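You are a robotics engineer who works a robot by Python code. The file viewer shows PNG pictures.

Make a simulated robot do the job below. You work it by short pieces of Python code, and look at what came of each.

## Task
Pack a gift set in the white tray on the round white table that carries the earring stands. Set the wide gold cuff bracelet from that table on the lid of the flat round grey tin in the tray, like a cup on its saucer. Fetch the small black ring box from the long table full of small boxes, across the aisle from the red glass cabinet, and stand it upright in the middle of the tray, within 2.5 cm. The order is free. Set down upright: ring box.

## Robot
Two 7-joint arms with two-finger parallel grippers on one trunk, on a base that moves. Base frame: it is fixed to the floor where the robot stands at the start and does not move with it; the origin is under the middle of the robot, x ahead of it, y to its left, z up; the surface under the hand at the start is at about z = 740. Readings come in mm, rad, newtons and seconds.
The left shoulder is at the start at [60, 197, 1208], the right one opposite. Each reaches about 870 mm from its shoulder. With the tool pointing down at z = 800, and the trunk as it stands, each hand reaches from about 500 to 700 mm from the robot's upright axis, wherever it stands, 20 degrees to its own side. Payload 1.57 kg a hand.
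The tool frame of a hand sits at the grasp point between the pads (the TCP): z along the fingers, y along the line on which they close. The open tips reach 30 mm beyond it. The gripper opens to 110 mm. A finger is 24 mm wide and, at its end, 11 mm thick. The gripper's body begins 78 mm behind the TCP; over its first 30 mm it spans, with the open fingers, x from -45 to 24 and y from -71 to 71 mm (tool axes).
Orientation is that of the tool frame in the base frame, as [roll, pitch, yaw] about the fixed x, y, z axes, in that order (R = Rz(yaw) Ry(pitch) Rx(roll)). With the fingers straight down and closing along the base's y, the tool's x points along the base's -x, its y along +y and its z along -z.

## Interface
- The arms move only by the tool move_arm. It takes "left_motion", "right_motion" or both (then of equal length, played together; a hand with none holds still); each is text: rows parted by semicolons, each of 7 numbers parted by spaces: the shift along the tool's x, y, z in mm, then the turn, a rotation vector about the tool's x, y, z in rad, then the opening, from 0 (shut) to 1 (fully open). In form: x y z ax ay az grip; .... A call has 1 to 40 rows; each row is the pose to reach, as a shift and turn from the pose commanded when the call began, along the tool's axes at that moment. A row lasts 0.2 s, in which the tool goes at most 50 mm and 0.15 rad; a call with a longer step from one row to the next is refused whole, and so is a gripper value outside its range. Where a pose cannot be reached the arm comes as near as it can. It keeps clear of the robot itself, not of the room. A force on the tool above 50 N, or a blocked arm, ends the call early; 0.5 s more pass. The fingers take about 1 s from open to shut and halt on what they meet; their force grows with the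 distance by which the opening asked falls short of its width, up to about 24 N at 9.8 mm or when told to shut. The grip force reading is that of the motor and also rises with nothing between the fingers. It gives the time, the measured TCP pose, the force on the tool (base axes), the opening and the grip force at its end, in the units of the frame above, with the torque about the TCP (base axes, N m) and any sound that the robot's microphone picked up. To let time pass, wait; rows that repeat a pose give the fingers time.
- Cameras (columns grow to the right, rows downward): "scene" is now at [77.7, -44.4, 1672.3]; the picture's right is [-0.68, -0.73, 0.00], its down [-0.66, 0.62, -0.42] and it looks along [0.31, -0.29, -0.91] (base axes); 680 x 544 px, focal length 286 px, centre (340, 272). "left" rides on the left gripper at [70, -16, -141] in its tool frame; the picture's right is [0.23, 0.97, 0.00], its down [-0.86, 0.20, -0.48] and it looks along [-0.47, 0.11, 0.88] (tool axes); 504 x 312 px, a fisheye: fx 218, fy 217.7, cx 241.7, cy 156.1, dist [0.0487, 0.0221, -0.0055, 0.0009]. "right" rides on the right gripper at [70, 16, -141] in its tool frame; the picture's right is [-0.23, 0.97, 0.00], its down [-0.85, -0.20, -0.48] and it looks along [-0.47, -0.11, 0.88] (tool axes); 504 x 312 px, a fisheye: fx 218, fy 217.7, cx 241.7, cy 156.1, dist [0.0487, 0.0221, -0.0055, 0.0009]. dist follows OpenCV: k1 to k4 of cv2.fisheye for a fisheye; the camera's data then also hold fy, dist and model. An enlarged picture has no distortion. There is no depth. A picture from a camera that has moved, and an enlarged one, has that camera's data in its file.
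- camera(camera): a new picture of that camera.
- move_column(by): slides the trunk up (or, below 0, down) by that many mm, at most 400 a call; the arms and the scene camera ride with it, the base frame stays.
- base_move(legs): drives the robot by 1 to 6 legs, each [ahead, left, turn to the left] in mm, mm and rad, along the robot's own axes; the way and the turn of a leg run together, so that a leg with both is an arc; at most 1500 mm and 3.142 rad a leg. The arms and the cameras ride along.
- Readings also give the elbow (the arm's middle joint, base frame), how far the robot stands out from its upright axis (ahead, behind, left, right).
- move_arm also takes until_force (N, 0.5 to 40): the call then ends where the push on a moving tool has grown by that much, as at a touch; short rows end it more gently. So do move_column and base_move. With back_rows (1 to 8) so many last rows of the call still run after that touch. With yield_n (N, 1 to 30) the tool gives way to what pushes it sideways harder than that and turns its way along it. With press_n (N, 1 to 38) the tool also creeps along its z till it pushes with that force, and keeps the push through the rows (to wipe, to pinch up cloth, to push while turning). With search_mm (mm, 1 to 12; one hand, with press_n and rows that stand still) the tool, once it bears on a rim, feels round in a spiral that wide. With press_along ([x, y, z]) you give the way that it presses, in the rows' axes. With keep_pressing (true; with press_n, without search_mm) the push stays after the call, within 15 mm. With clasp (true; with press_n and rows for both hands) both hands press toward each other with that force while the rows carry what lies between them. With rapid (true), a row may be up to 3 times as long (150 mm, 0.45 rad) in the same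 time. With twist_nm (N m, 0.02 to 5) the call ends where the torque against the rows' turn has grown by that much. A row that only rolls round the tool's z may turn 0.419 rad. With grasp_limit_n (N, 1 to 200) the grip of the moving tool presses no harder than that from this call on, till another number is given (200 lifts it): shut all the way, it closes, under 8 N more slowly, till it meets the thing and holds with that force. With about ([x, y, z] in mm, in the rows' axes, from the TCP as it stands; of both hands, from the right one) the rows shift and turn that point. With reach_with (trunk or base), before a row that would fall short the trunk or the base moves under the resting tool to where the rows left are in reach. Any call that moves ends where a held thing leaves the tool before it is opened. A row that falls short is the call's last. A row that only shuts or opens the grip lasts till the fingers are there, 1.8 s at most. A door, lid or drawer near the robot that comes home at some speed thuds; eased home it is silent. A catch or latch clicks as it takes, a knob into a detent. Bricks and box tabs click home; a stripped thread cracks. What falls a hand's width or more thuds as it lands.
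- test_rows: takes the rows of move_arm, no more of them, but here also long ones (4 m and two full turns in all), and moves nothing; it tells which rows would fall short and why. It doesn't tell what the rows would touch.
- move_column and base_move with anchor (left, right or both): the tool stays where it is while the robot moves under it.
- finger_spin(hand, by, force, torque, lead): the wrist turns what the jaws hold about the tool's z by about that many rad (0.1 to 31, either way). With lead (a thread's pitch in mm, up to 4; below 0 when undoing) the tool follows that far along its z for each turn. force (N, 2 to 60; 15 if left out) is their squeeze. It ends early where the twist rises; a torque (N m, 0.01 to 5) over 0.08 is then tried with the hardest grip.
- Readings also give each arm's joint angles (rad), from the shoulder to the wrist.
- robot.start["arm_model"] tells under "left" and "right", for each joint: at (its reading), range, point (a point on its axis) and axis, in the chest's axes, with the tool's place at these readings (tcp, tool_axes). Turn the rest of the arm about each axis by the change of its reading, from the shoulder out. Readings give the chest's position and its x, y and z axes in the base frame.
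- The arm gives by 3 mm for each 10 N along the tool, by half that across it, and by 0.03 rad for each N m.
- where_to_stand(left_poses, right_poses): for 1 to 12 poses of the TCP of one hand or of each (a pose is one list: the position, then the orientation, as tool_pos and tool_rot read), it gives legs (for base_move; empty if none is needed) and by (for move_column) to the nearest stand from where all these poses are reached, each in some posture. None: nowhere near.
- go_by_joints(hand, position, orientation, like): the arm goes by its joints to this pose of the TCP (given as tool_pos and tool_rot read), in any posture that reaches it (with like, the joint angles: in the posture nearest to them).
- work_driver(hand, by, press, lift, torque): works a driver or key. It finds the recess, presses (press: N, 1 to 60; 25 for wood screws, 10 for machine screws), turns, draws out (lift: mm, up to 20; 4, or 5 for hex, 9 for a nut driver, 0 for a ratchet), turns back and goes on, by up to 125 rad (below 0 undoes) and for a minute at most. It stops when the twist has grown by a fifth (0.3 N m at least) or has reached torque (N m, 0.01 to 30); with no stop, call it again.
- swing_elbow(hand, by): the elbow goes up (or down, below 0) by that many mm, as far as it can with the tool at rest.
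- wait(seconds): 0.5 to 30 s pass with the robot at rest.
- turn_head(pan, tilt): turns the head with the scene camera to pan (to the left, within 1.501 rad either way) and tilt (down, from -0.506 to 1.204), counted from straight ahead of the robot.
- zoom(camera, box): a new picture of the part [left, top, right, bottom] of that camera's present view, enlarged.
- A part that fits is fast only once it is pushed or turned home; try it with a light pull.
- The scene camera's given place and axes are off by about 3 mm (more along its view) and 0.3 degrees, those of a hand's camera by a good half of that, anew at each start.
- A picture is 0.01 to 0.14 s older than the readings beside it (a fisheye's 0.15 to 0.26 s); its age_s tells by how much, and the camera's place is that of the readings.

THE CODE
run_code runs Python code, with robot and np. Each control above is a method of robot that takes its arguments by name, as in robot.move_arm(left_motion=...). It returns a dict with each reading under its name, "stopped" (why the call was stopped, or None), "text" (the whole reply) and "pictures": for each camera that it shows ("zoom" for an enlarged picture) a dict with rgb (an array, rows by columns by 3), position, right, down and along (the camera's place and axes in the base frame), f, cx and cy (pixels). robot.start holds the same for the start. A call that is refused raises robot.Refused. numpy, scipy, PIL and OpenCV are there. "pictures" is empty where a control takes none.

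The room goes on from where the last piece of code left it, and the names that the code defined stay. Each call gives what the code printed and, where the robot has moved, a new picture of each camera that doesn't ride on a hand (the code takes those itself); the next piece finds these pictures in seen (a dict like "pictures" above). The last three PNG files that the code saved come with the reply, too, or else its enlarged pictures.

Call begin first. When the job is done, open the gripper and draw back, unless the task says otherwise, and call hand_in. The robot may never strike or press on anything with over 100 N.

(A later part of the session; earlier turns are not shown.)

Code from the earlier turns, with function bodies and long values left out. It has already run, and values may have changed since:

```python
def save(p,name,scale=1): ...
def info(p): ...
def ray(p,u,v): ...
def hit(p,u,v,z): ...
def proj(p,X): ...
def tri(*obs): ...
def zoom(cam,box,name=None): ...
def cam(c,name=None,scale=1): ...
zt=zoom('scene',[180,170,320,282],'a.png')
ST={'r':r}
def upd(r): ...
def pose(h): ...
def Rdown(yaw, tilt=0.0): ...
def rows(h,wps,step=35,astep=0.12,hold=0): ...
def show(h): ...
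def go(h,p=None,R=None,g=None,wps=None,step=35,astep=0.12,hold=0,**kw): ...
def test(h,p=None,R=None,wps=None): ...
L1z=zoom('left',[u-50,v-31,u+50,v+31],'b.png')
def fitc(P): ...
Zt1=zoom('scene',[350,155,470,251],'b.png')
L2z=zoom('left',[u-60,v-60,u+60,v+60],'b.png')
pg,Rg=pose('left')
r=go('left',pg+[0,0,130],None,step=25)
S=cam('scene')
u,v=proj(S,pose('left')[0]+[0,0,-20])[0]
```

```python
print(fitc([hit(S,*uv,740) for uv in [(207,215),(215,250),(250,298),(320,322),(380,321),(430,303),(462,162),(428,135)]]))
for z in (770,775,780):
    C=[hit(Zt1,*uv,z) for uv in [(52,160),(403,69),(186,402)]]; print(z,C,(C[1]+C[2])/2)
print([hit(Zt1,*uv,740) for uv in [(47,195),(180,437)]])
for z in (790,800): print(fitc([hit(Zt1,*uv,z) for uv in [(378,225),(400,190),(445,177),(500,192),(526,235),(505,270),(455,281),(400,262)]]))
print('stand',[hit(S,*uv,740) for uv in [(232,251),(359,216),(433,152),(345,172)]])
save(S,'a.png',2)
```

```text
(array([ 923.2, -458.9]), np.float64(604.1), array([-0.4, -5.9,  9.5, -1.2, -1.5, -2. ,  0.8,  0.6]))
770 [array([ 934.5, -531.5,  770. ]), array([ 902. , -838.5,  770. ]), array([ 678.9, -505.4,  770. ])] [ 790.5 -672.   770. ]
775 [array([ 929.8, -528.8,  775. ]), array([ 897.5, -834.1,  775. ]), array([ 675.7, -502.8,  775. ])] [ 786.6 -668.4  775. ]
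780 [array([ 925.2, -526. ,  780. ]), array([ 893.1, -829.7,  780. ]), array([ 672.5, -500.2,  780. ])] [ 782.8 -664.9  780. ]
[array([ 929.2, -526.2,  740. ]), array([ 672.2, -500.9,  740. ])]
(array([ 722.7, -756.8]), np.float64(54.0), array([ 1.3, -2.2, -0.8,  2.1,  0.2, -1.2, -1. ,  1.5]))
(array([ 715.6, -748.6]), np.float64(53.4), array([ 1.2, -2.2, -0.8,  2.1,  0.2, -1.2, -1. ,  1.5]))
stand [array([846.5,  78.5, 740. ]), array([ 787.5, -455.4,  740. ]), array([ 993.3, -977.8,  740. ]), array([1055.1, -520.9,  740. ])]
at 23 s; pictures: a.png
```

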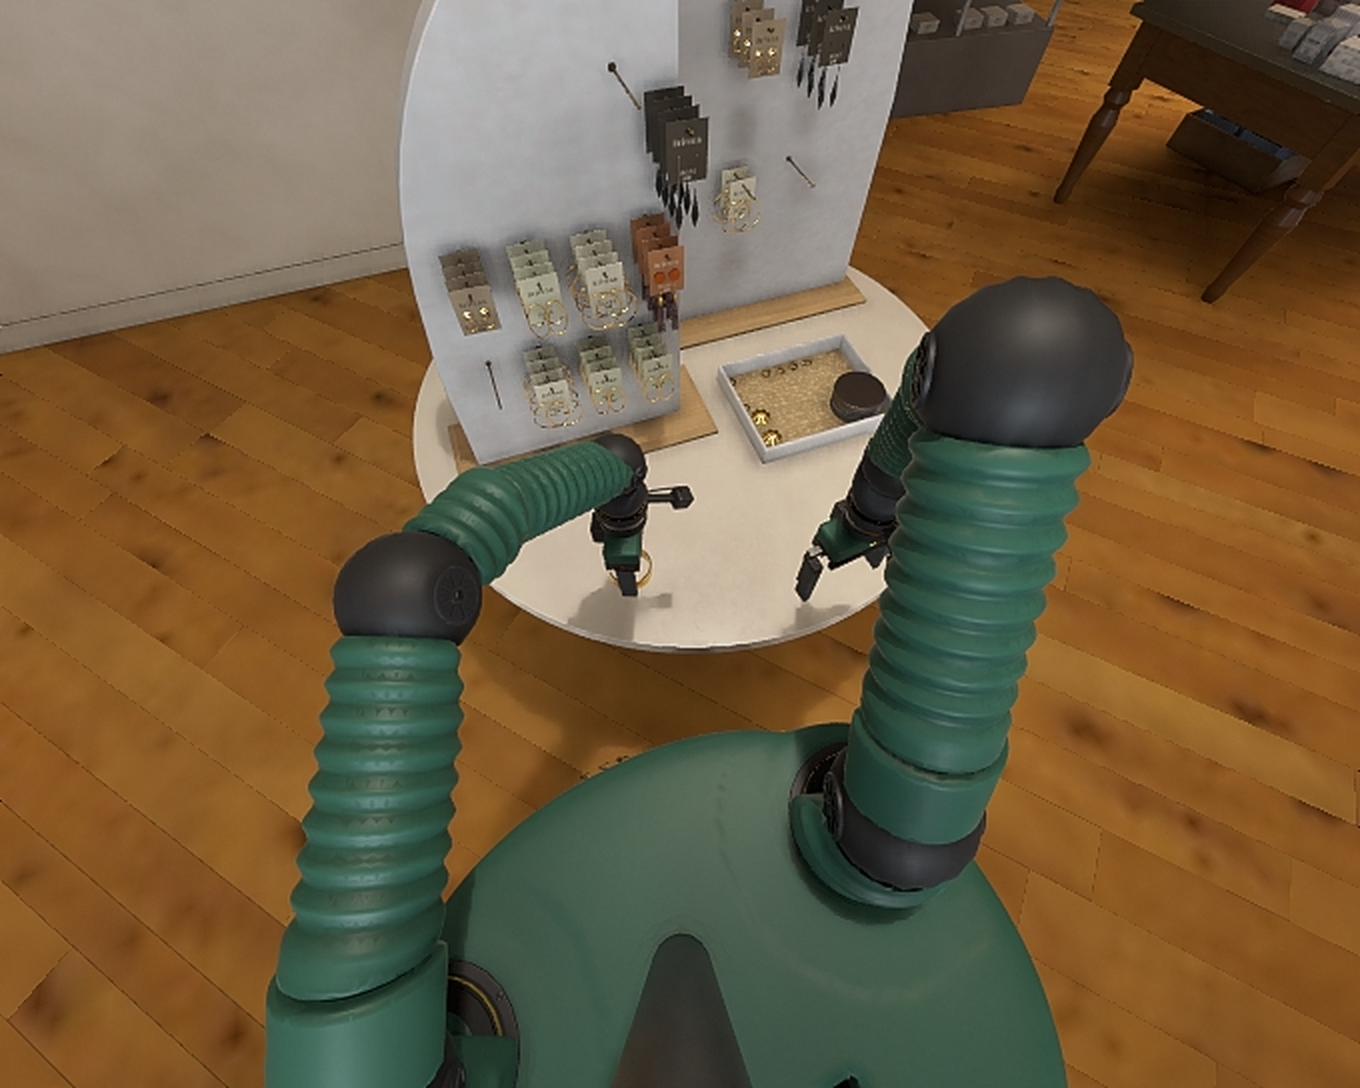

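```python
def base(): return np.array(ST['r']['robot x, y, heading'],float)
def drive(wps,**kw):
    x,y,h=base(); legs=[]
    for X,Y,H in wps:
        H=np.radians(H); d=np.array([X-x,Y-y]); dh=(H-h+np.pi)%(2*np.pi)-np.pi
        c,s=np.cos(h),np.sin(h); loc=np.array([c*d[0]+s*d[1],-s*d[0]+c*d[1]])
        if np.linalg.norm(d)>3: legs.append([float(loc[0]),float(loc[1]),0.0])
        if abs(dh)>0.01: legs.append([0.0,0.0,float(dh)])
        x,y,h=X,Y,H
    print(np.round(legs,2).tolist())
    r=upd(robot.base_move(legs=legs,**kw)); print('base',r['robot x, y, heading'],'stands',r['stands out']); show('left'); show('right')
    for ln in r['text'].split('\n'):
        if any(k in ln.lower() for k in ('short','sound','thud','click','bump')): print('  >>',ln)
    return r
r=go('left',[470,90,960],Rdown(50))
r=drive([(-100,-150,0),(-100,-950,0),(150,-1300,40)])
r=upd(robot.turn_head(pan=0.15,tilt=0.95))
```

```text
left pos [472.5, 92.0, 955.8] rot [3.141, -0.004, -2.268] F [1.0, 0.1, -0.4] w 67.2 gf 10.9 elbow [290.7, 222.9, 1421.6] base [-1.3, -0.1, -0.005]
[[-97.95, -150.39, 0.0], [0.0, -800.0, 0.0], [250.0, -350.0, 0.0], [0.0, 0.0, 0.7]]
base [146.0, -1292.5, 0.689] stands [532.0, 327.0, 290.0, 472.0]
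left pos [454.0, -921.2, 956.4] rot [3.137, -0.004, -1.577] F [0.9, 0.2, 0.3] w 67.2 gf 10.5 elbow [228.5, -939.7, 1419.3] base [146.0, -1292.5, 0.689]
right pos [658.8, -1389.3, 950.0] rot [3.141, -0.001, -2.451] F [1.3, -0.3, -0.3] w 110.1 gf 0.0 elbow [495.7, -1368.9, 1463.9] base [146.0, -1292.5, 0.689]
at 36 s; pictures: scene
```

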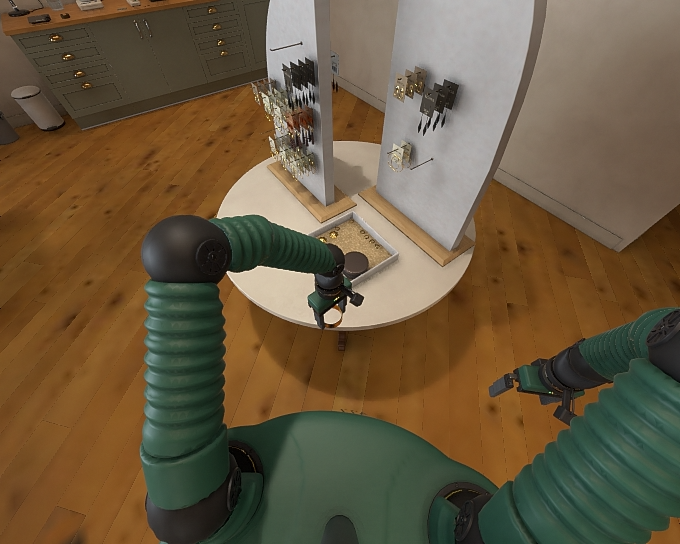

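```python
S2=cam('scene')
Z=zoom('scene',[280,310,420,422],'a.png')
print(hit(S2,342,350,0))
print(fitc([hit(S2,*uv,740) for uv in [(218,215),(230,280),(280,318),(345,329),(410,317),(460,275),(477,235),(250,170),(360,142)]]))
Zt2=zoom('scene',[300,200,410,288],'b.png')
```

```text
[ 639.9 -763.2    0. ]
(array([ 921.2, -462.7]), np.float64(605.1), array([ -5.9,   1.2,   6.4,   0.6,   0.9, -11.6,   5.8,   0.1,   2.3]))
at 36 s; pictures: a.png, b.png
```

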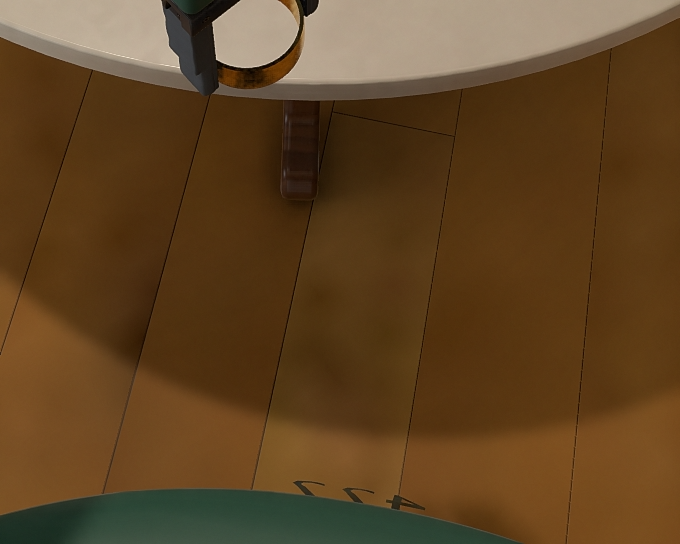

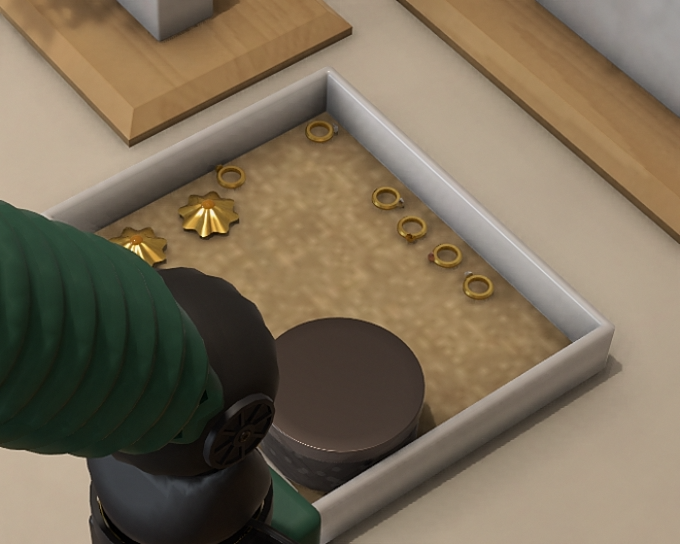

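```python
print(tri((Zt1,52,160),(Zt2,329,68)),tri((Zt1,403,69),(Zt2,612,327)))
r=drive([(350,-1200,40)])
r=go('left',[660,-790,930],Rdown(60))
r=upd(robot.turn_head(pan=0.15,tilt=1.0))
La=cam('left','a.png',2)
u,v=proj(La,[720,-754,790])[0]; print(u,v)
Laz=zoom('left',[u-70,v-70,u+70,v+70],'b.png')
```

```text
(array([ 920.1, -523.5,  784.2]), [0.9, 0.9]) (array([ 889.9, -826.7,  783.2]), [0.2, 0.2])
[[216.21, -58.37, 0.0]]
base [348.8, -1200.7, 0.687] stands [530.0, 322.0, 307.0, 473.0]
left pos [655.9, -831.8, 957.5] rot [3.137, -0.002, -1.577] F [0.2, 0.0, 0.0] w 67.2 gf 10.7 elbow [432.5, -849.3, 1420.6] base [348.8, -1200.7, 0.687]
right pos [860.6, -1301.3, 950.2] rot [3.139, -0.001, -2.451] F [-0.2, -0.7, -0.6] w 110.1 gf 0.0 elbow [698.9, -1277.5, 1463.5] base [348.8, -1200.7, 0.687]
left pos [656.4, -787.4, 930.2] rot [-3.138, 0.001, -2.093] F [0.5, -0.2, -0.7] w 67.2 gf 10.8 elbow [428.2, -810.3, 1389.7] base [348.5, -1200.6, 0.687]
207.6159284641686 137.73835282316844
at 41 s; pictures: scene, a.png, b.png
```

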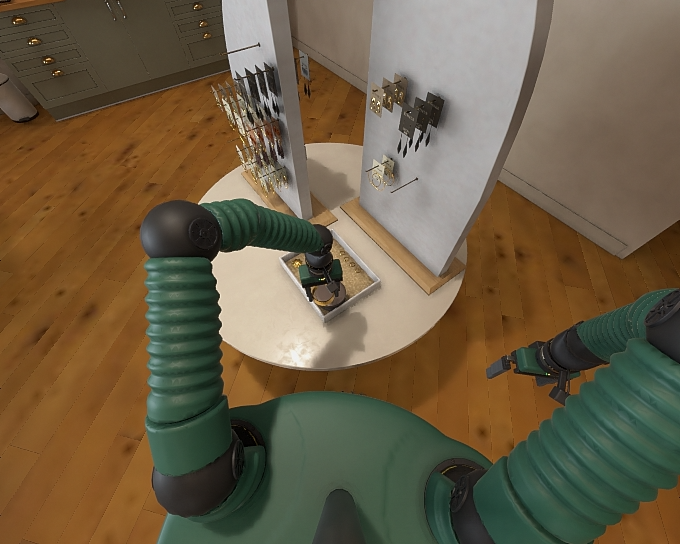

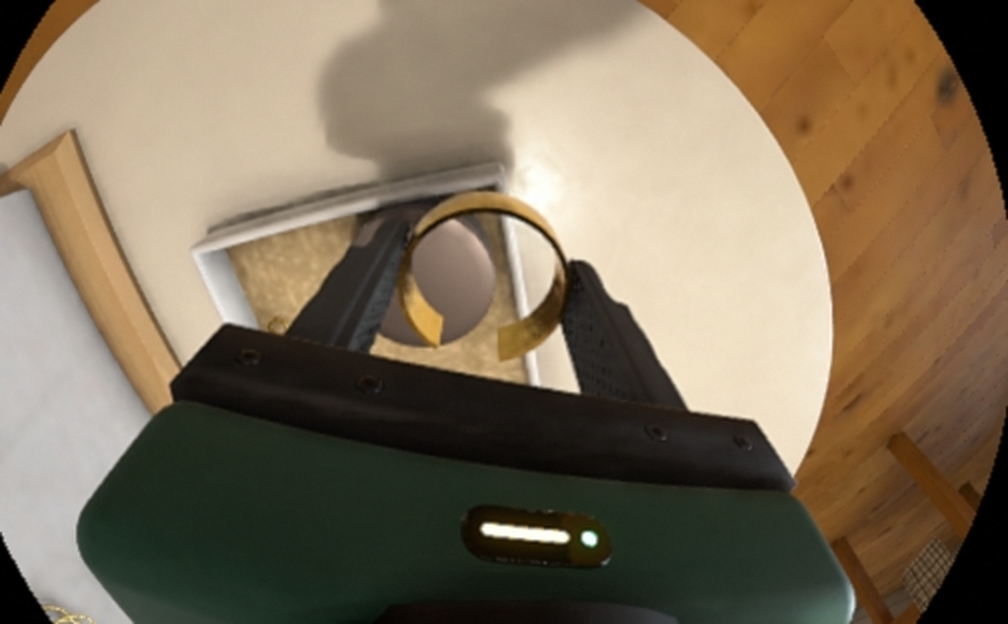

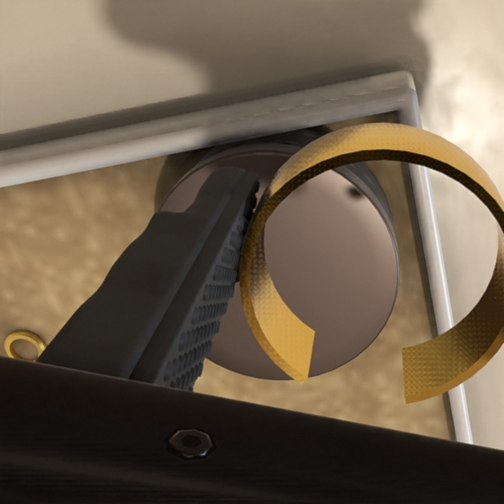

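```python
r=go('left',[560,-700,940],Rdown(40))
S3=cam('scene')
u,v=proj(S3,[780,-670,770])[0]
Zt3=zoom('scene',[u-65,v-52,u+65,v+52],'a.png')
test('left',[765,-690,930],Rdown(50))
r=go('left',[765,-690,930],Rdown(50))
Lb=cam('left','b.png',2)
u,v=proj(Lb,[715,-750,800])[0]; print(u,v)
Lbz=zoom('left',[u-60,max(0,v-60),u+60,max(0,v-60)+120],'c.png')
```

```text
left pos [562.1, -704.8, 942.0] rot [3.139, -0.004, -2.443] F [0.4, -0.2, -1.4] w 67.2 gf 11.2 elbow [343.0, -770.7, 1394.2] base [348.5, -1200.6, 0.687]
every row is in reach
left pos [765.4, -687.8, 928.0] rot [-3.141, 0.004, -2.27] F [-0.4, 0.4, -0.5] w 67.2 gf 11.0 elbow [489.8, -797.3, 1275.9] base [348.5, -1200.6, 0.687]
258.3106397503456 39.79839149200903
at 45 s; pictures: scene, a.png, b.png, c.png
```

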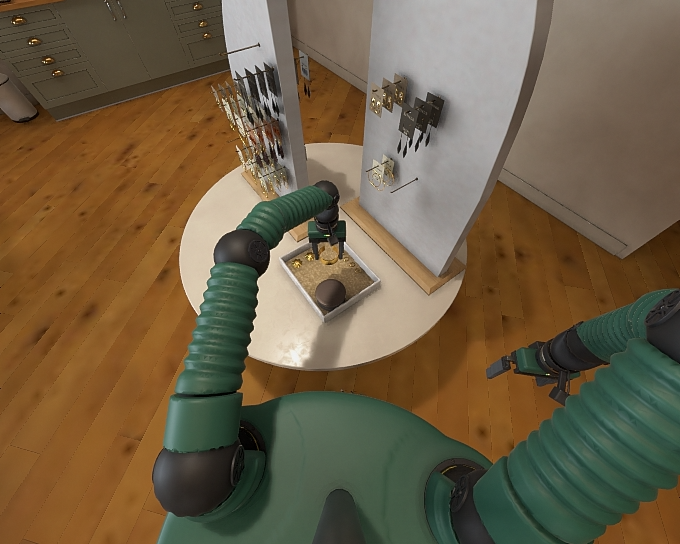

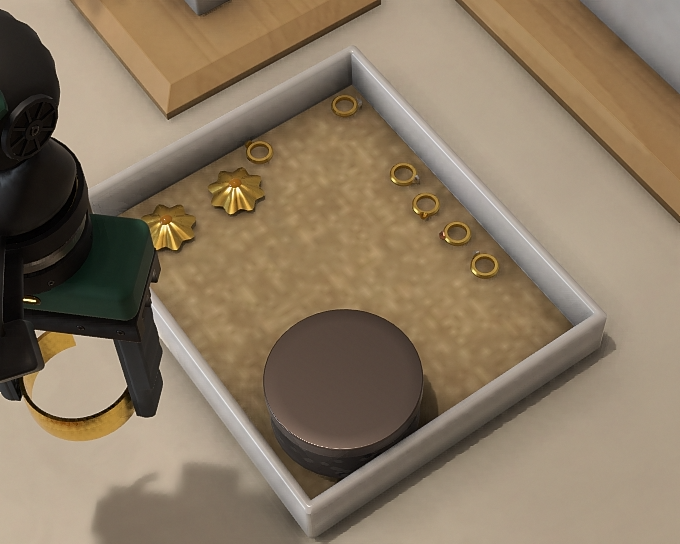

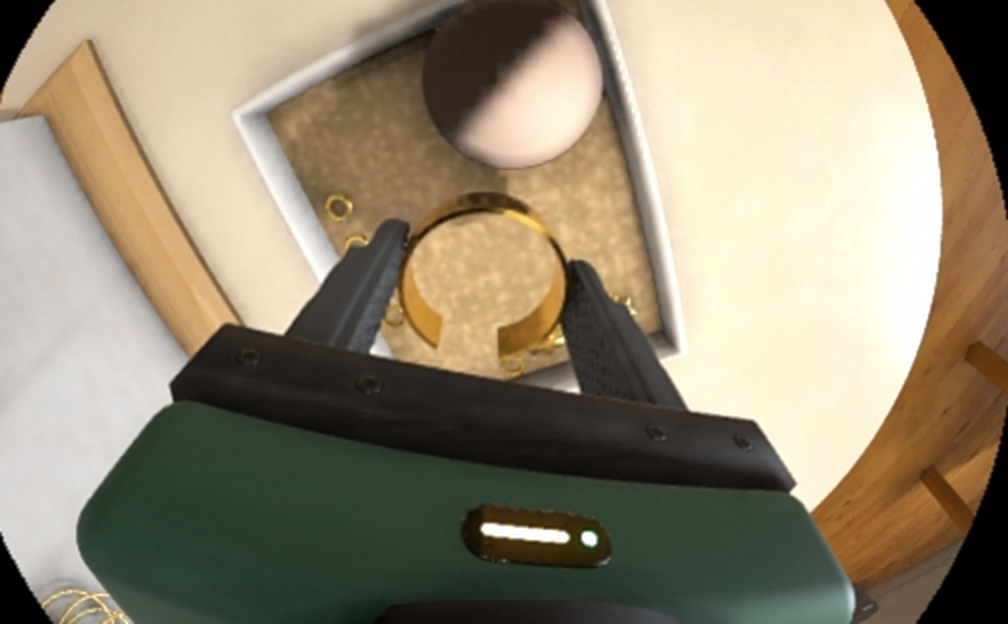

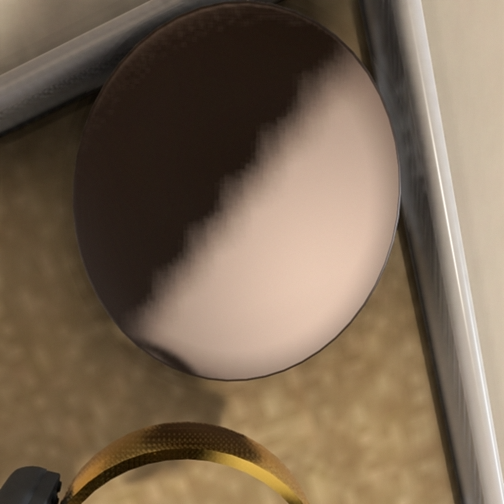

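```python
for z in (790,795,800,805,810,815):
    a=fitc([hit(Lbz,*uv,z) for uv in [(74,195),(90,110),(150,28),(230,2),(320,20),(380,90),(400,190),(370,295),(300,363),(230,380),(160,360),(100,290)]])
    b=fitc([hit(Zt3,*uv,z) for uv in [(264,378),(285,332),(343,309),(400,329),(423,380),(400,428),(343,449),(285,426)]])
    c=fitc([hit(Laz,*uv,z) for uv in [(165,200),(200,166),(398,270),(385,215),(375,335),(330,370),(280,379),(225,367)]])
    print(z,a[:2],b[:2],c[:2],np.abs(a[2]).max(),np.abs(b[2]).max())
p,R=pose('left')
c=fitc([hit(Laz,*uv,930.2-12) for uv in [(303,381),(262,335),(243,280),(265,210),(320,166),(380,152),(450,170),(500,230),(480,365),(408,402)]]);print(c)
p,R=pose('left')
print('tray',[hit(Zt3,*uv,783) for uv in [(352,47),(604,316),(310,507)]],[hit(Lb,*uv,783) for uv in [(118,57),(341,176)]])
```

```text
790 (array([ 716.3, -750.2]), np.float64(55.2)) (array([ 719. , -745.8]), np.float64(53.8)) (array([ 719.8, -748.1]), np.float64(55.0)) 1.3 0.5
795 (array([ 716.6, -750.2]), np.float64(54.2)) (array([ 717.4, -748. ]), np.float64(53.5)) (array([ 718.3, -750. ]), np.float64(54.0)) 1.2 0.5
800 (array([ 716.9, -750.3]), np.float64(53.2)) (array([ 715.7, -750.1]), np.float64(53.2)) (array([ 716.8, -752. ]), np.float64(53.0)) 1.2 0.5
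805 (array([ 717.3, -750.3]), np.float64(52.2)) (array([ 714. , -752.3]), np.float64(52.9)) (array([ 715.4, -754. ]), np.float64(52.1)) 1.2 0.5
810 (array([ 717.6, -750.3]), np.float64(51.2)) (array([ 712.4, -754.4]), np.float64(52.6)) (array([ 713.9, -755.9]), np.float64(51.1)) 1.2 0.5
815 (array([ 717.9, -750.4]), np.float64(50.3)) (array([ 710.7, -756.6]), np.float64(52.3)) (array([ 712.4, -757.9]), np.float64(50.1)) 1.2 0.5
(array([ 659. , -786.7]), np.float64(33.2), array([ 0. , -0.9,  0. ,  0.1,  0.2,  0.5,  0.3, -1.3,  0.3,  0.7]))
tray [array([ 919.3, -523.2,  783. ]), array([ 889.1, -827.5,  783. ]), array([ 642.5, -800.9,  783. ])] [array([ 888. , -826.7,  783. ]), array([ 674.7, -502.2,  783. ])]
at 45 s; pictures: none, as the robot has not moved
```

```python
r=go('left',wps=[([714.5,-751.5,900],Rdown(55),None),([714.5,-751.5,848],None,None)],step=20,hold=1)
Lc=cam('left','a.png',2)
u,v=proj(Lc,[716.5,-750.5,805])[0]; print(u,v)
Lcz=zoom('left',[u-80,v-80,u+80,v+80],'b.png')
S=cam('scene');u,v=proj(S,[716.5,-750.5,815])[0]
Z=zoom('scene',[u-40,v-32,u+40,v+32],'c.png')
```

```text
left pos [713.7, -751.8, 845.2] rot [-3.139, -0.002, -2.178] F [0.0, -0.1, 0.2] w 67.2 gf 10.4 elbow [472.1, -790.8, 1288.5] base [348.5, -1200.6, 0.687]
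238.7145809011765 131.49765599548675
at 47 s; pictures: scene, a.png, b.png, c.png
```

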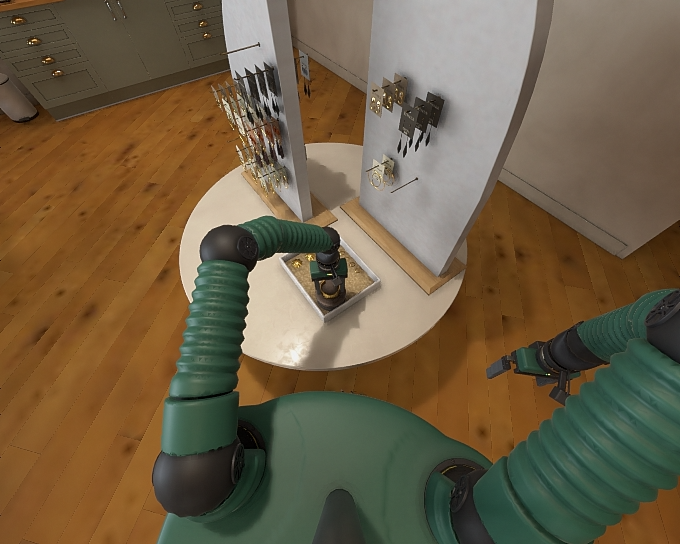

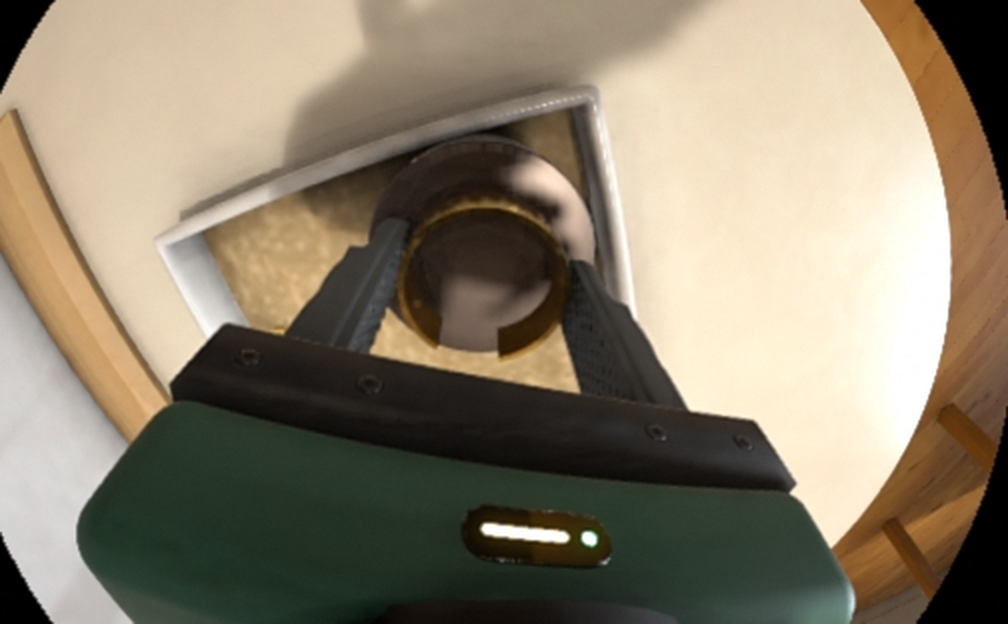

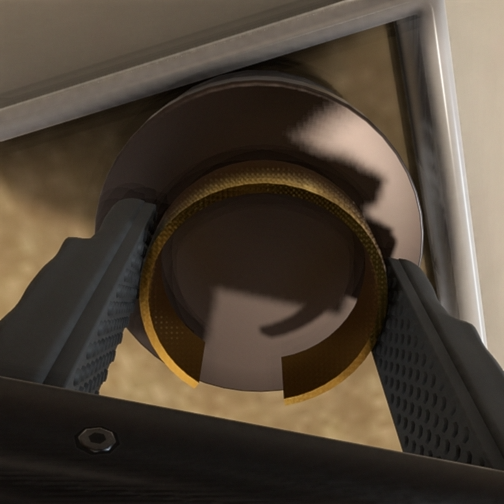

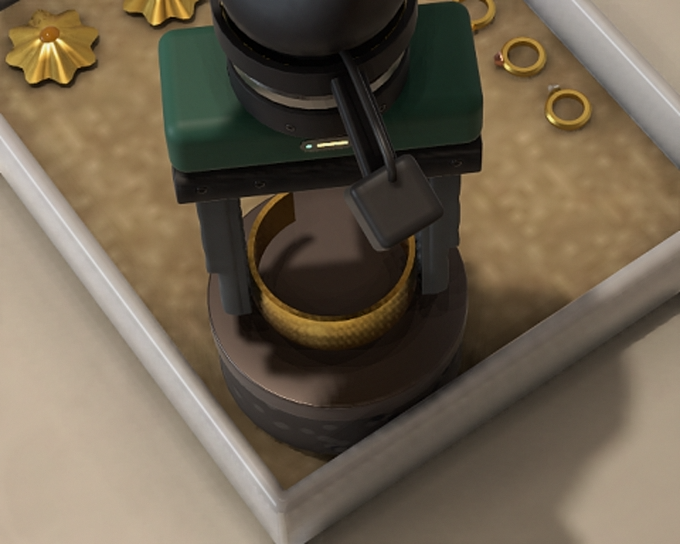

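```python
t=fitc([hit(Lcz,*uv,800) for uv in [(98,215),(115,155),(160,108),(240,83),(320,97),(385,145),(415,195),(421,245),(250,390),(130,335)]])
c=fitc([hit(Lcz,*uv,845.2-12) for uv in [(197,386),(160,348),(144,290),(165,228),(215,196),(260,188),(320,200),(370,245),(384,300),(350,368),(286,402)]])
print(t,c)
p,R=pose('left')
d=t[0]-c[0]; print(d)
tg=np.r_[p[:2]+np.clip(d,-4,4),838.]
r=go('left',tg,None,step=4)
r=go('left',np.r_[tg[:2],826],None,step=1.5,until_force=2.5)
r=upd(robot.wait(seconds=0.6)); show('left')
Ld=cam('left','a.png',2)
Z=zoom('scene',[u-40,v-32,u+40,v+32],'c.png')
```

```text
(array([ 715.3, -751. ]), np.float64(52.7), array([-1. ,  0.6,  0.8, -0.1, -0.7, -0.6,  0.4,  0.5, -0.4,  0.4])) (array([ 714. , -748.6]), np.float64(33.3), array([ 0.2, -0.4, -0.2,  0.7, -0.1, -0.4, -0.1,  0.1,  0.3, -0.4,  0.2]))
[ 1.3 -2.4]
left pos [715.2, -754.3, 839.6] rot [-3.139, -0.002, -2.178] F [0.0, -0.2, 0.3] w 67.2 gf 10.5 elbow [476.3, -793.0, 1286.8] base [348.5, -1200.6, 0.687]
STOPPED: stopped in row 10 (left hand): the force on the tool changed by as much as was asked; the commanded pose now lies on the row's line, as far along as the tool got
left pos [714.7, -753.1, 829.5] rot [-3.139, -0.005, -2.178] F [0.8, 0.9, -0.3] w 67.2 gf 10.7 elbow [477.6, -790.3, 1278.5] base [348.5, -1200.6, 0.687]
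left pos [713.9, -753.6, 829.6] rot [-3.141, -0.003, -2.178] F [-0.1, -0.5, -0.4] w 67.2 gf 10.4 elbow [479.7, -791.9, 1277.8] base [348.5, -1200.6, 0.687]
at 51 s; pictures: scene, a.png, c.png
```

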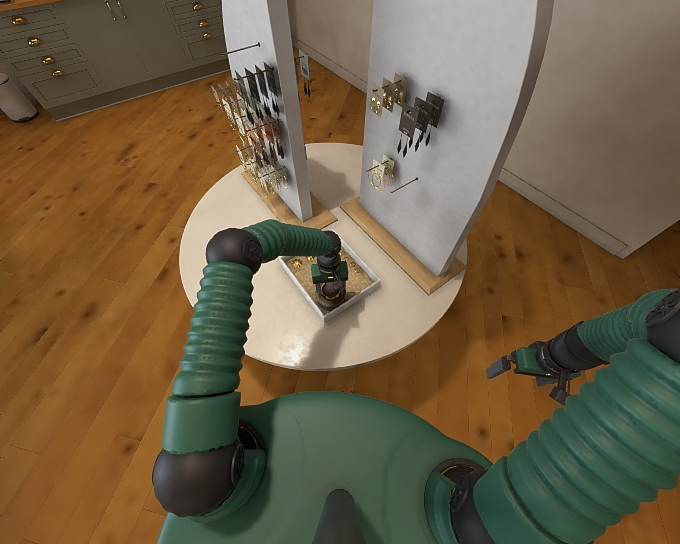

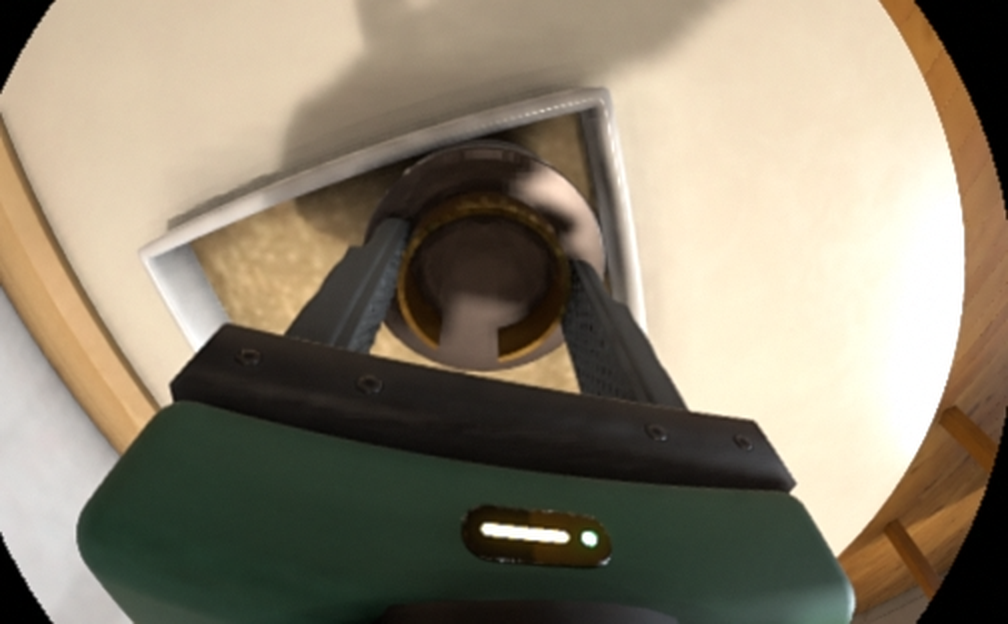

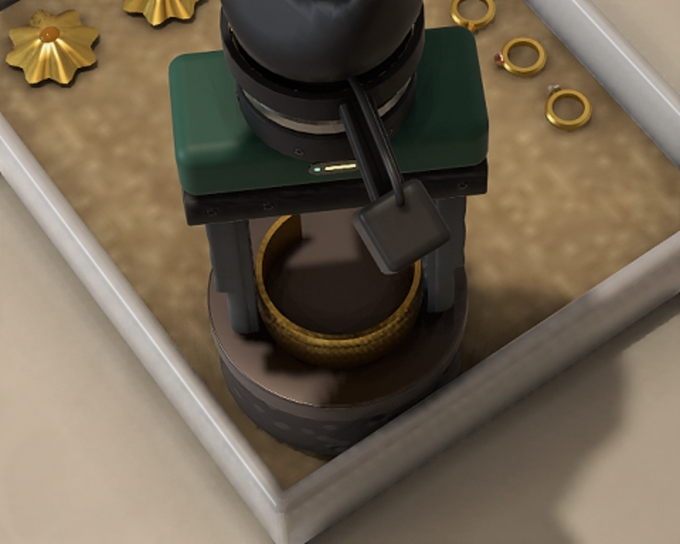

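```python
r=go('left',None,None,g=0.66,hold=2)
r=go('left',None,None,g=0.85,hold=2)
p,R=pose('left')
r=go('left',p+[0,0,40],None,step=10)
r=go('left',p+[0,0,120],None,step=25)
Le=cam('left','a.png',2)
r=go('left',[540,-720,960],Rdown(40),g=1.0)
S4=cam('scene')
u,v=proj(S4,[770,-680,770])[0]
Zt4=zoom('scene',[u-65,v-52,u+65,v+52],'b.png')
u,v=proj(S4,[716.5,-750.5,805])[0]
Z=zoom('scene',[u-30,v-24,u+30,v+24],'c.png')
```

```text
left pos [715.7, -752.0, 829.7] rot [-3.141, -0.003, -2.178] F [0.0, -0.1, -0.2] w 72.0 gf 0.1 elbow [479.7, -791.9, 1277.8] base [348.5, -1200.6, 0.687]
left pos [714.9, -753.4, 829.9] rot [3.139, -0.006, -2.18] F [0.5, 0.0, -0.4] w 93.5 gf 0.1 elbow [479.8, -792.3, 1278.2] base [348.5, -1200.6, 0.687]
left pos [714.5, -754.2, 869.7] rot [3.141, -0.004, -2.179] F [0.1, -0.6, 0.4] w 93.5 gf 0.1 elbow [467.9, -797.2, 1308.1] base [348.5, -1200.6, 0.687]
left pos [717.3, -752.5, 951.7] rot [3.141, -0.004, -2.179] F [-0.4, -0.1, 0.2] w 93.5 gf 0.1 elbow [447.7, -802.4, 1353.2] base [348.5, -1200.6, 0.687]
left pos [539.3, -719.2, 958.4] rot [-3.14, 0.005, -2.447] F [-0.7, 0.8, 0.9] w 109.9 gf 0.1 elbow [328.1, -789.9, 1422.2] base [348.5, -1200.7, 0.687]
at 57 s; pictures: scene, a.png, b.png, c.png
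```

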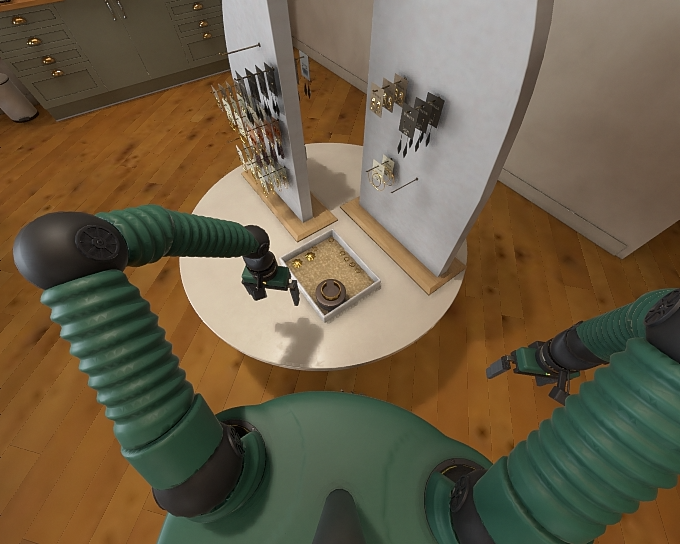

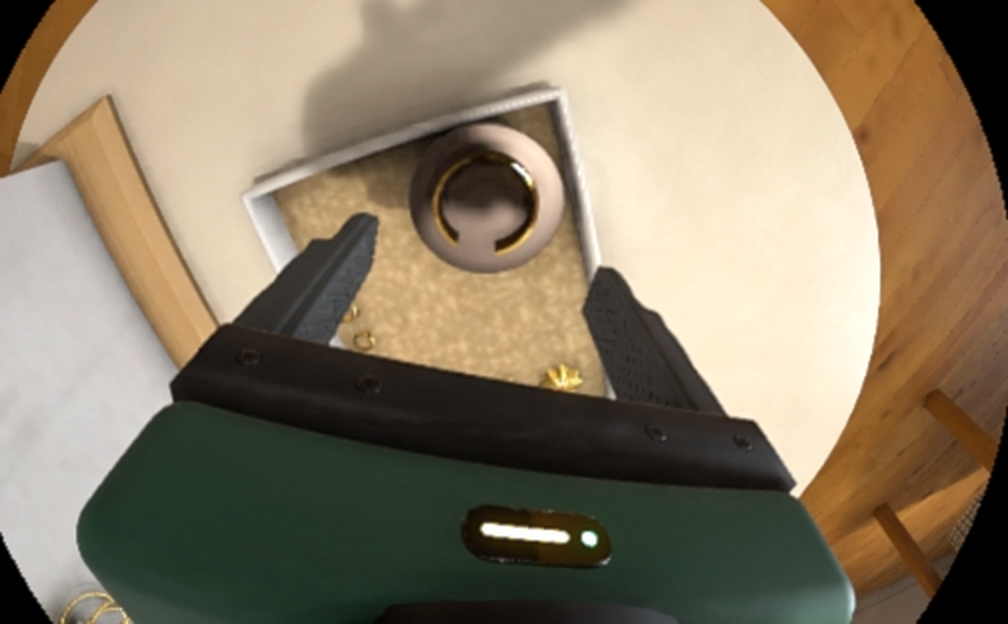

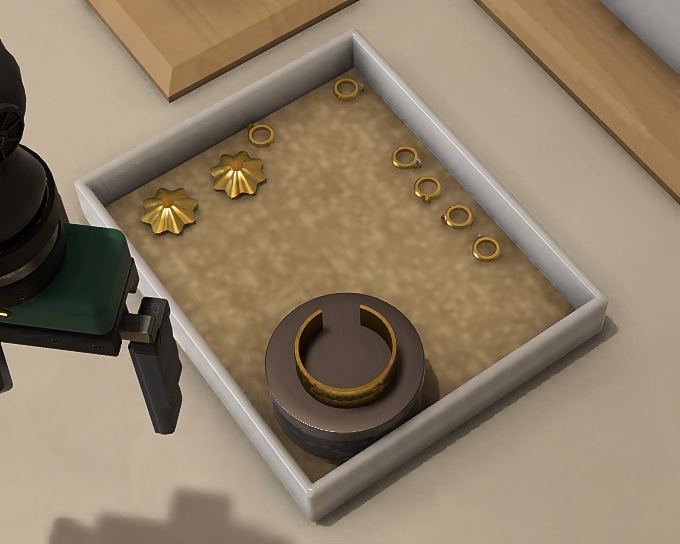

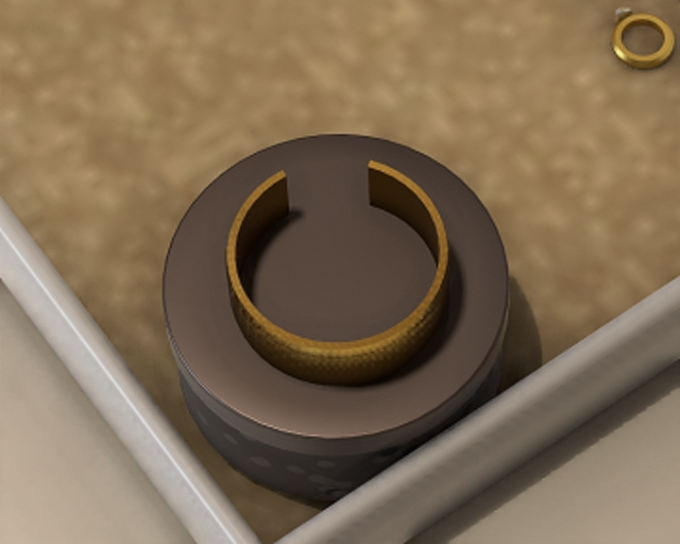

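```python
TC=[hit(Zt4,*uv,783) for uv in [(354,31),(606,299),(312,490),(77,183)]]; print(TC,np.mean(TC,0))
r=drive([(200,-1450,40),(200,-1450,-80)])
r=go('left',None,None)
r=drive([(420,-2300,-80)])
r=upd(robot.turn_head(pan=0.35,tilt=0.55))
S5=cam('scene')
u,v=proj(S5,[1400,-3700,760])[0]
Z5=zoom('scene',[u-110,v-88,u+110,v+88],'a.png')
```

```text
[array([ 919. , -523.7,  783. ]), array([ 889.4, -827.4,  783. ]), array([ 642.8, -800.7,  783. ]), array([ 670.6, -498.8,  783. ])] [ 780.4 -662.6  783. ]
[[-272.92, -98.57, 0.0], [0.0, 0.0, 0.01], [0.0, 0.0, -2.09]]
base [203.4, -1453.5, -1.405] stands [508.0, 328.0, 400.0, 472.0]
left pos [528.4, -1854.5, 957.9] rot [-3.14, 0.002, 1.745] F [-0.5, 0.1, -1.0] w 109.9 gf 0.1 elbow [570.3, -1637.0, 1421.6] base [203.4, -1453.5, -1.405]
right pos [-135.6, -1842.7, 950.8] rot [3.141, -0.001, 1.739] F [0.4, 0.8, -0.2] w 110.1 gf 0.0 elbow [-35.6, -1712.1, 1463.1] base [203.4, -1453.5, -1.405]
left pos [528.8, -1854.3, 957.5] rot [-3.14, 0.003, 1.747] F [0.5, -0.1, -1.0] w 109.9 gf 0.1 elbow [573.3, -1636.6, 1424.3] base [203.4, -1453.5, -1.405]
[[870.64, 73.93, 0.0]]
base [414.2, -2277.4, -1.418] stands [506.0, 326.0, 400.0, 471.0]
left pos [728.2, -2685.5, 959.3] rot [-3.141, 0.006, 1.729] F [0.5, -0.8, 0.4] w 109.9 gf 0.0 elbow [776.3, -2467.3, 1423.9] base [414.2, -2277.4, -1.418]
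right pos [66.7, -2662.9, 951.6] rot [3.14, 0.0, 1.724] F [-0.4, 0.8, -0.5] w 110.1 gf 0.2 elbow [164.8, -2538.0, 1462.1] base [414.2, -2277.4, -1.418]
at 71 s; pictures: scene, a.png
```

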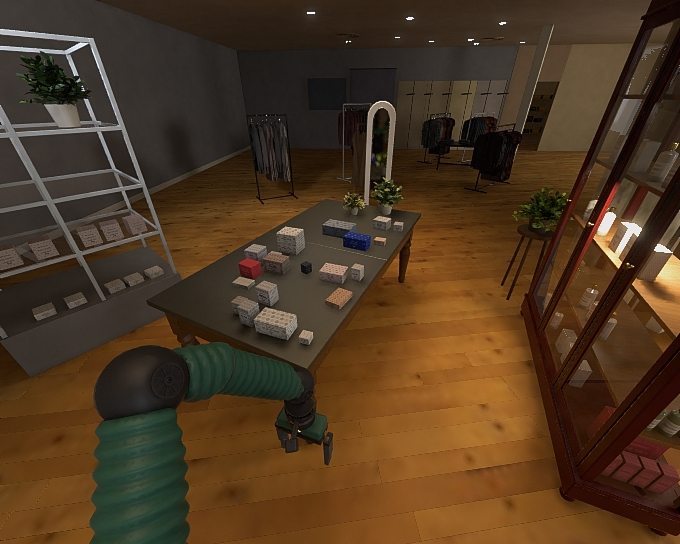

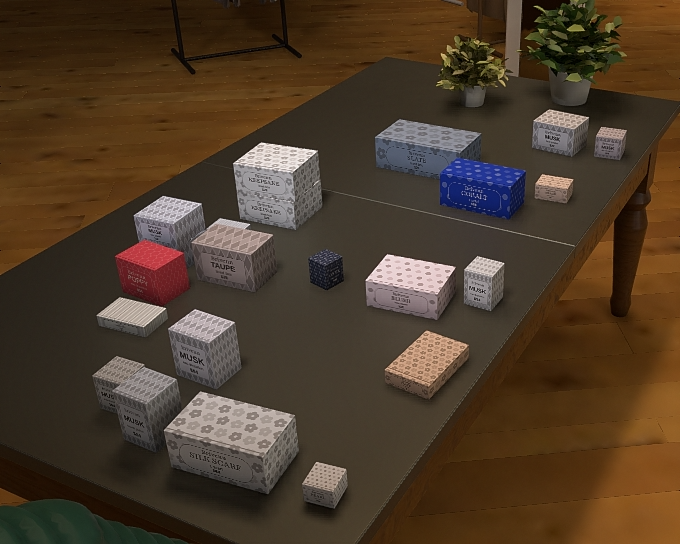

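```python
Z5b=zoom('scene',[307-28,267-22,307+28,267+22],'a.png')
print('box',tri((zt,368,290),(Z5,326,269)))
print('corner near right',tri((zt,463,378),(S5,305,372)))
print('corner near left',tri((zt,7,373),(S5,147,301)))
print('corner far right',tri((zt,601,202),(S5,421,213)))
print('musk',tri((zt,506,266),(Z5,505,263)),tri((zt,498,302),(Z5,469,345)))
for uv in [(521,312),(567,497),(506,299),(402,282)]: print(uv,hit(S5,*uv,0))
```

```text
box (array([ 1405.7, -3660.3,   785.5]), [0.9, 0.9])
corner near right (array([  958. , -2998.8,   763.7]), [1.1, 1.1])
corner near left (array([ 2010.5, -2980.6,   752.9]), [1.4, 1.4])
corner far right (array([ 1056. , -5124.8,   744.3]), [2.4, 2.4])
musk (array([ 1062.1, -3797.5,   825.3]), [2.6, 2.6]) (array([ 1023.6, -3559.4,   787.4]), [1.2, 1.2])
(521, 312) [  -21.6 -5023.1     0. ]
(567, 497) [ -236.4 -3489.9    -0. ]
(506, 299) [  110.8 -5179.9     0. ]
(402, 282) [ 1115.8 -4977.9     0. ]
at 71 s; pictures: a.png
```

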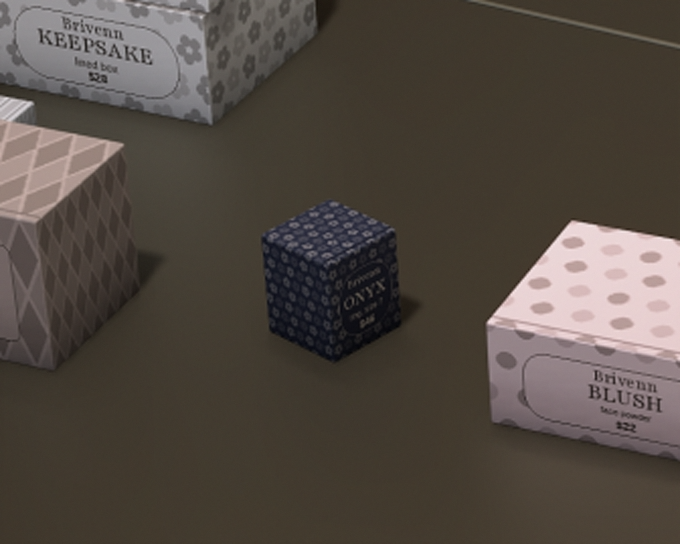

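```python
for z in (815,825):
    B=[hit(Z5b,*uv,z) for uv in [(261,236),(334,200),(397,231),(329,267)]]; print(B,np.mean(B,0))
    print([ (round(np.linalg.norm(B[(i+1)%4]-B[i]),1),round(np.degrees(np.arctan2(*(B[(i+1)%4]-B[i])[[1,0]])),1)) for i in range(4)])
r=drive([(400,-2400,0),(430,-3720,2)])
r=upd(robot.turn_head(pan=0.0,tilt=0.85))
S6=cam('scene')
u,v=proj(S6,[1406,-3660,790])[0]
Z6=zoom('scene',[u-30,v-24,u+30,v+24],'a.png')
```

```text
[array([ 1433.8, -3639.1,   815. ]), array([ 1422.1, -3689.1,   815. ]), array([ 1374.5, -3677.5,   815. ]), array([ 1384.5, -3629.8,   815. ])] [ 1403.7 -3658.9   815. ]
[(np.float64(51.3), np.float64(-103.1)), (np.float64(49.0), np.float64(166.4)), (np.float64(48.8), np.float64(78.1)), (np.float64(50.1), np.float64(-10.7))]
[array([ 1423. , -3625.3,   825. ]), array([ 1411.5, -3674.7,   825. ]), array([ 1364.4, -3663.3,   825. ]), array([ 1374.3, -3616. ,   825. ])] [ 1393.3 -3644.8   825. ]
[(np.float64(50.7), np.float64(-103.1)), (np.float64(48.5), np.float64(166.4)), (np.float64(48.3), np.float64(78.1)), (np.float64(49.6), np.float64(-10.7))]
[[119.32, -32.64, 0.0], [0.0, 0.0, 1.42], [30.0, -1320.0, 0.0], [0.0, 0.0, 0.03]]
base [414.8, -3747.4, 0.03] stands [508.0, 331.0, 398.0, 473.0]
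left pos [862.2, -3486.9, 958.9] rot [-3.14, 0.005, -3.101] F [-0.7, -0.1, 0.4] w 109.9 gf 0.0 elbow [652.6, -3410.6, 1424.8] base [414.8, -3747.4, 0.03]
right pos [761.4, -4140.0, 950.1] rot [3.138, -0.002, -3.111] F [0.2, -0.8, 0.8] w 110.1 gf 0.0 elbow [644.5, -4023.9, 1463.3] base [414.8, -3747.4, 0.03]
at 84 s; pictures: scene, a.png
```

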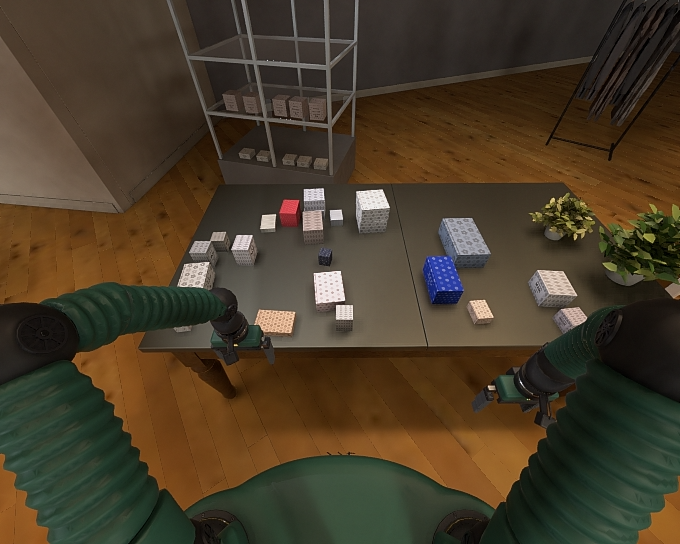

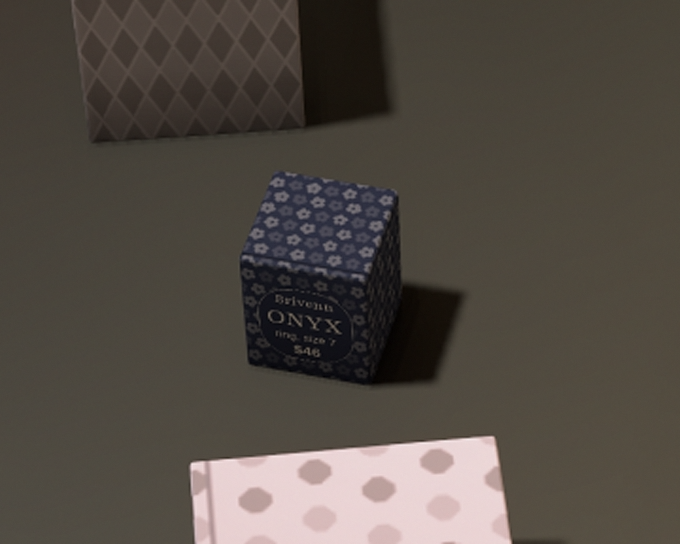

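```python
for a,b in [((261,236),(277,172)),((334,200),(400,190)),((397,231),(366,273)),((329,267),(240,256)),((334,361),(249,366)),((401,322),(371,383))]:
    print(tri((Z5b,*a),(Z6,*b)))
print('edge',[hit(S6,*uv,755) for uv in [(139,348),(427,346),(520,345),(218,184)]])
print('musk top',[hit(S6,*uv,840) for uv in [(336,306),(353,306),(354,319),(336,319)]])
zoom('scene',[160,170,400,362],'a.png'); zoom('scene',[400,150,680,374],'b.png')
```

```text
(array([ 1430.9, -3635. ,   818.3]), [0.5, 0.5])
(array([ 1419.1, -3683.4,   820.1]), [1.6, 1.6])
(array([ 1373.1, -3673. ,   820. ]), [2.5, 2.5])
(array([ 1382. , -3624.8,   819.7]), [1.6, 1.6])
(array([ 1381.9, -3624.9,   761.2]), [0.3, 0.3])
(array([ 1372.7, -3673.3,   762.4]), [0.3, 0.3])
edge [array([  967.3, -3019.9,   755. ]), array([ 1008.4, -4040.2,   755. ]), array([ 1023.2, -4372.3,   755. ]), array([ 2021.4, -2968.1,   755. ])]
musk top [array([ 1110.8, -3712.8,   840. ]), array([ 1112.8, -3773.8,   840. ]), array([ 1058.6, -3777.5,   840. ]), array([ 1056.6, -3715.1,   840. ])]
at 84 s; pictures: a.png, b.png
```

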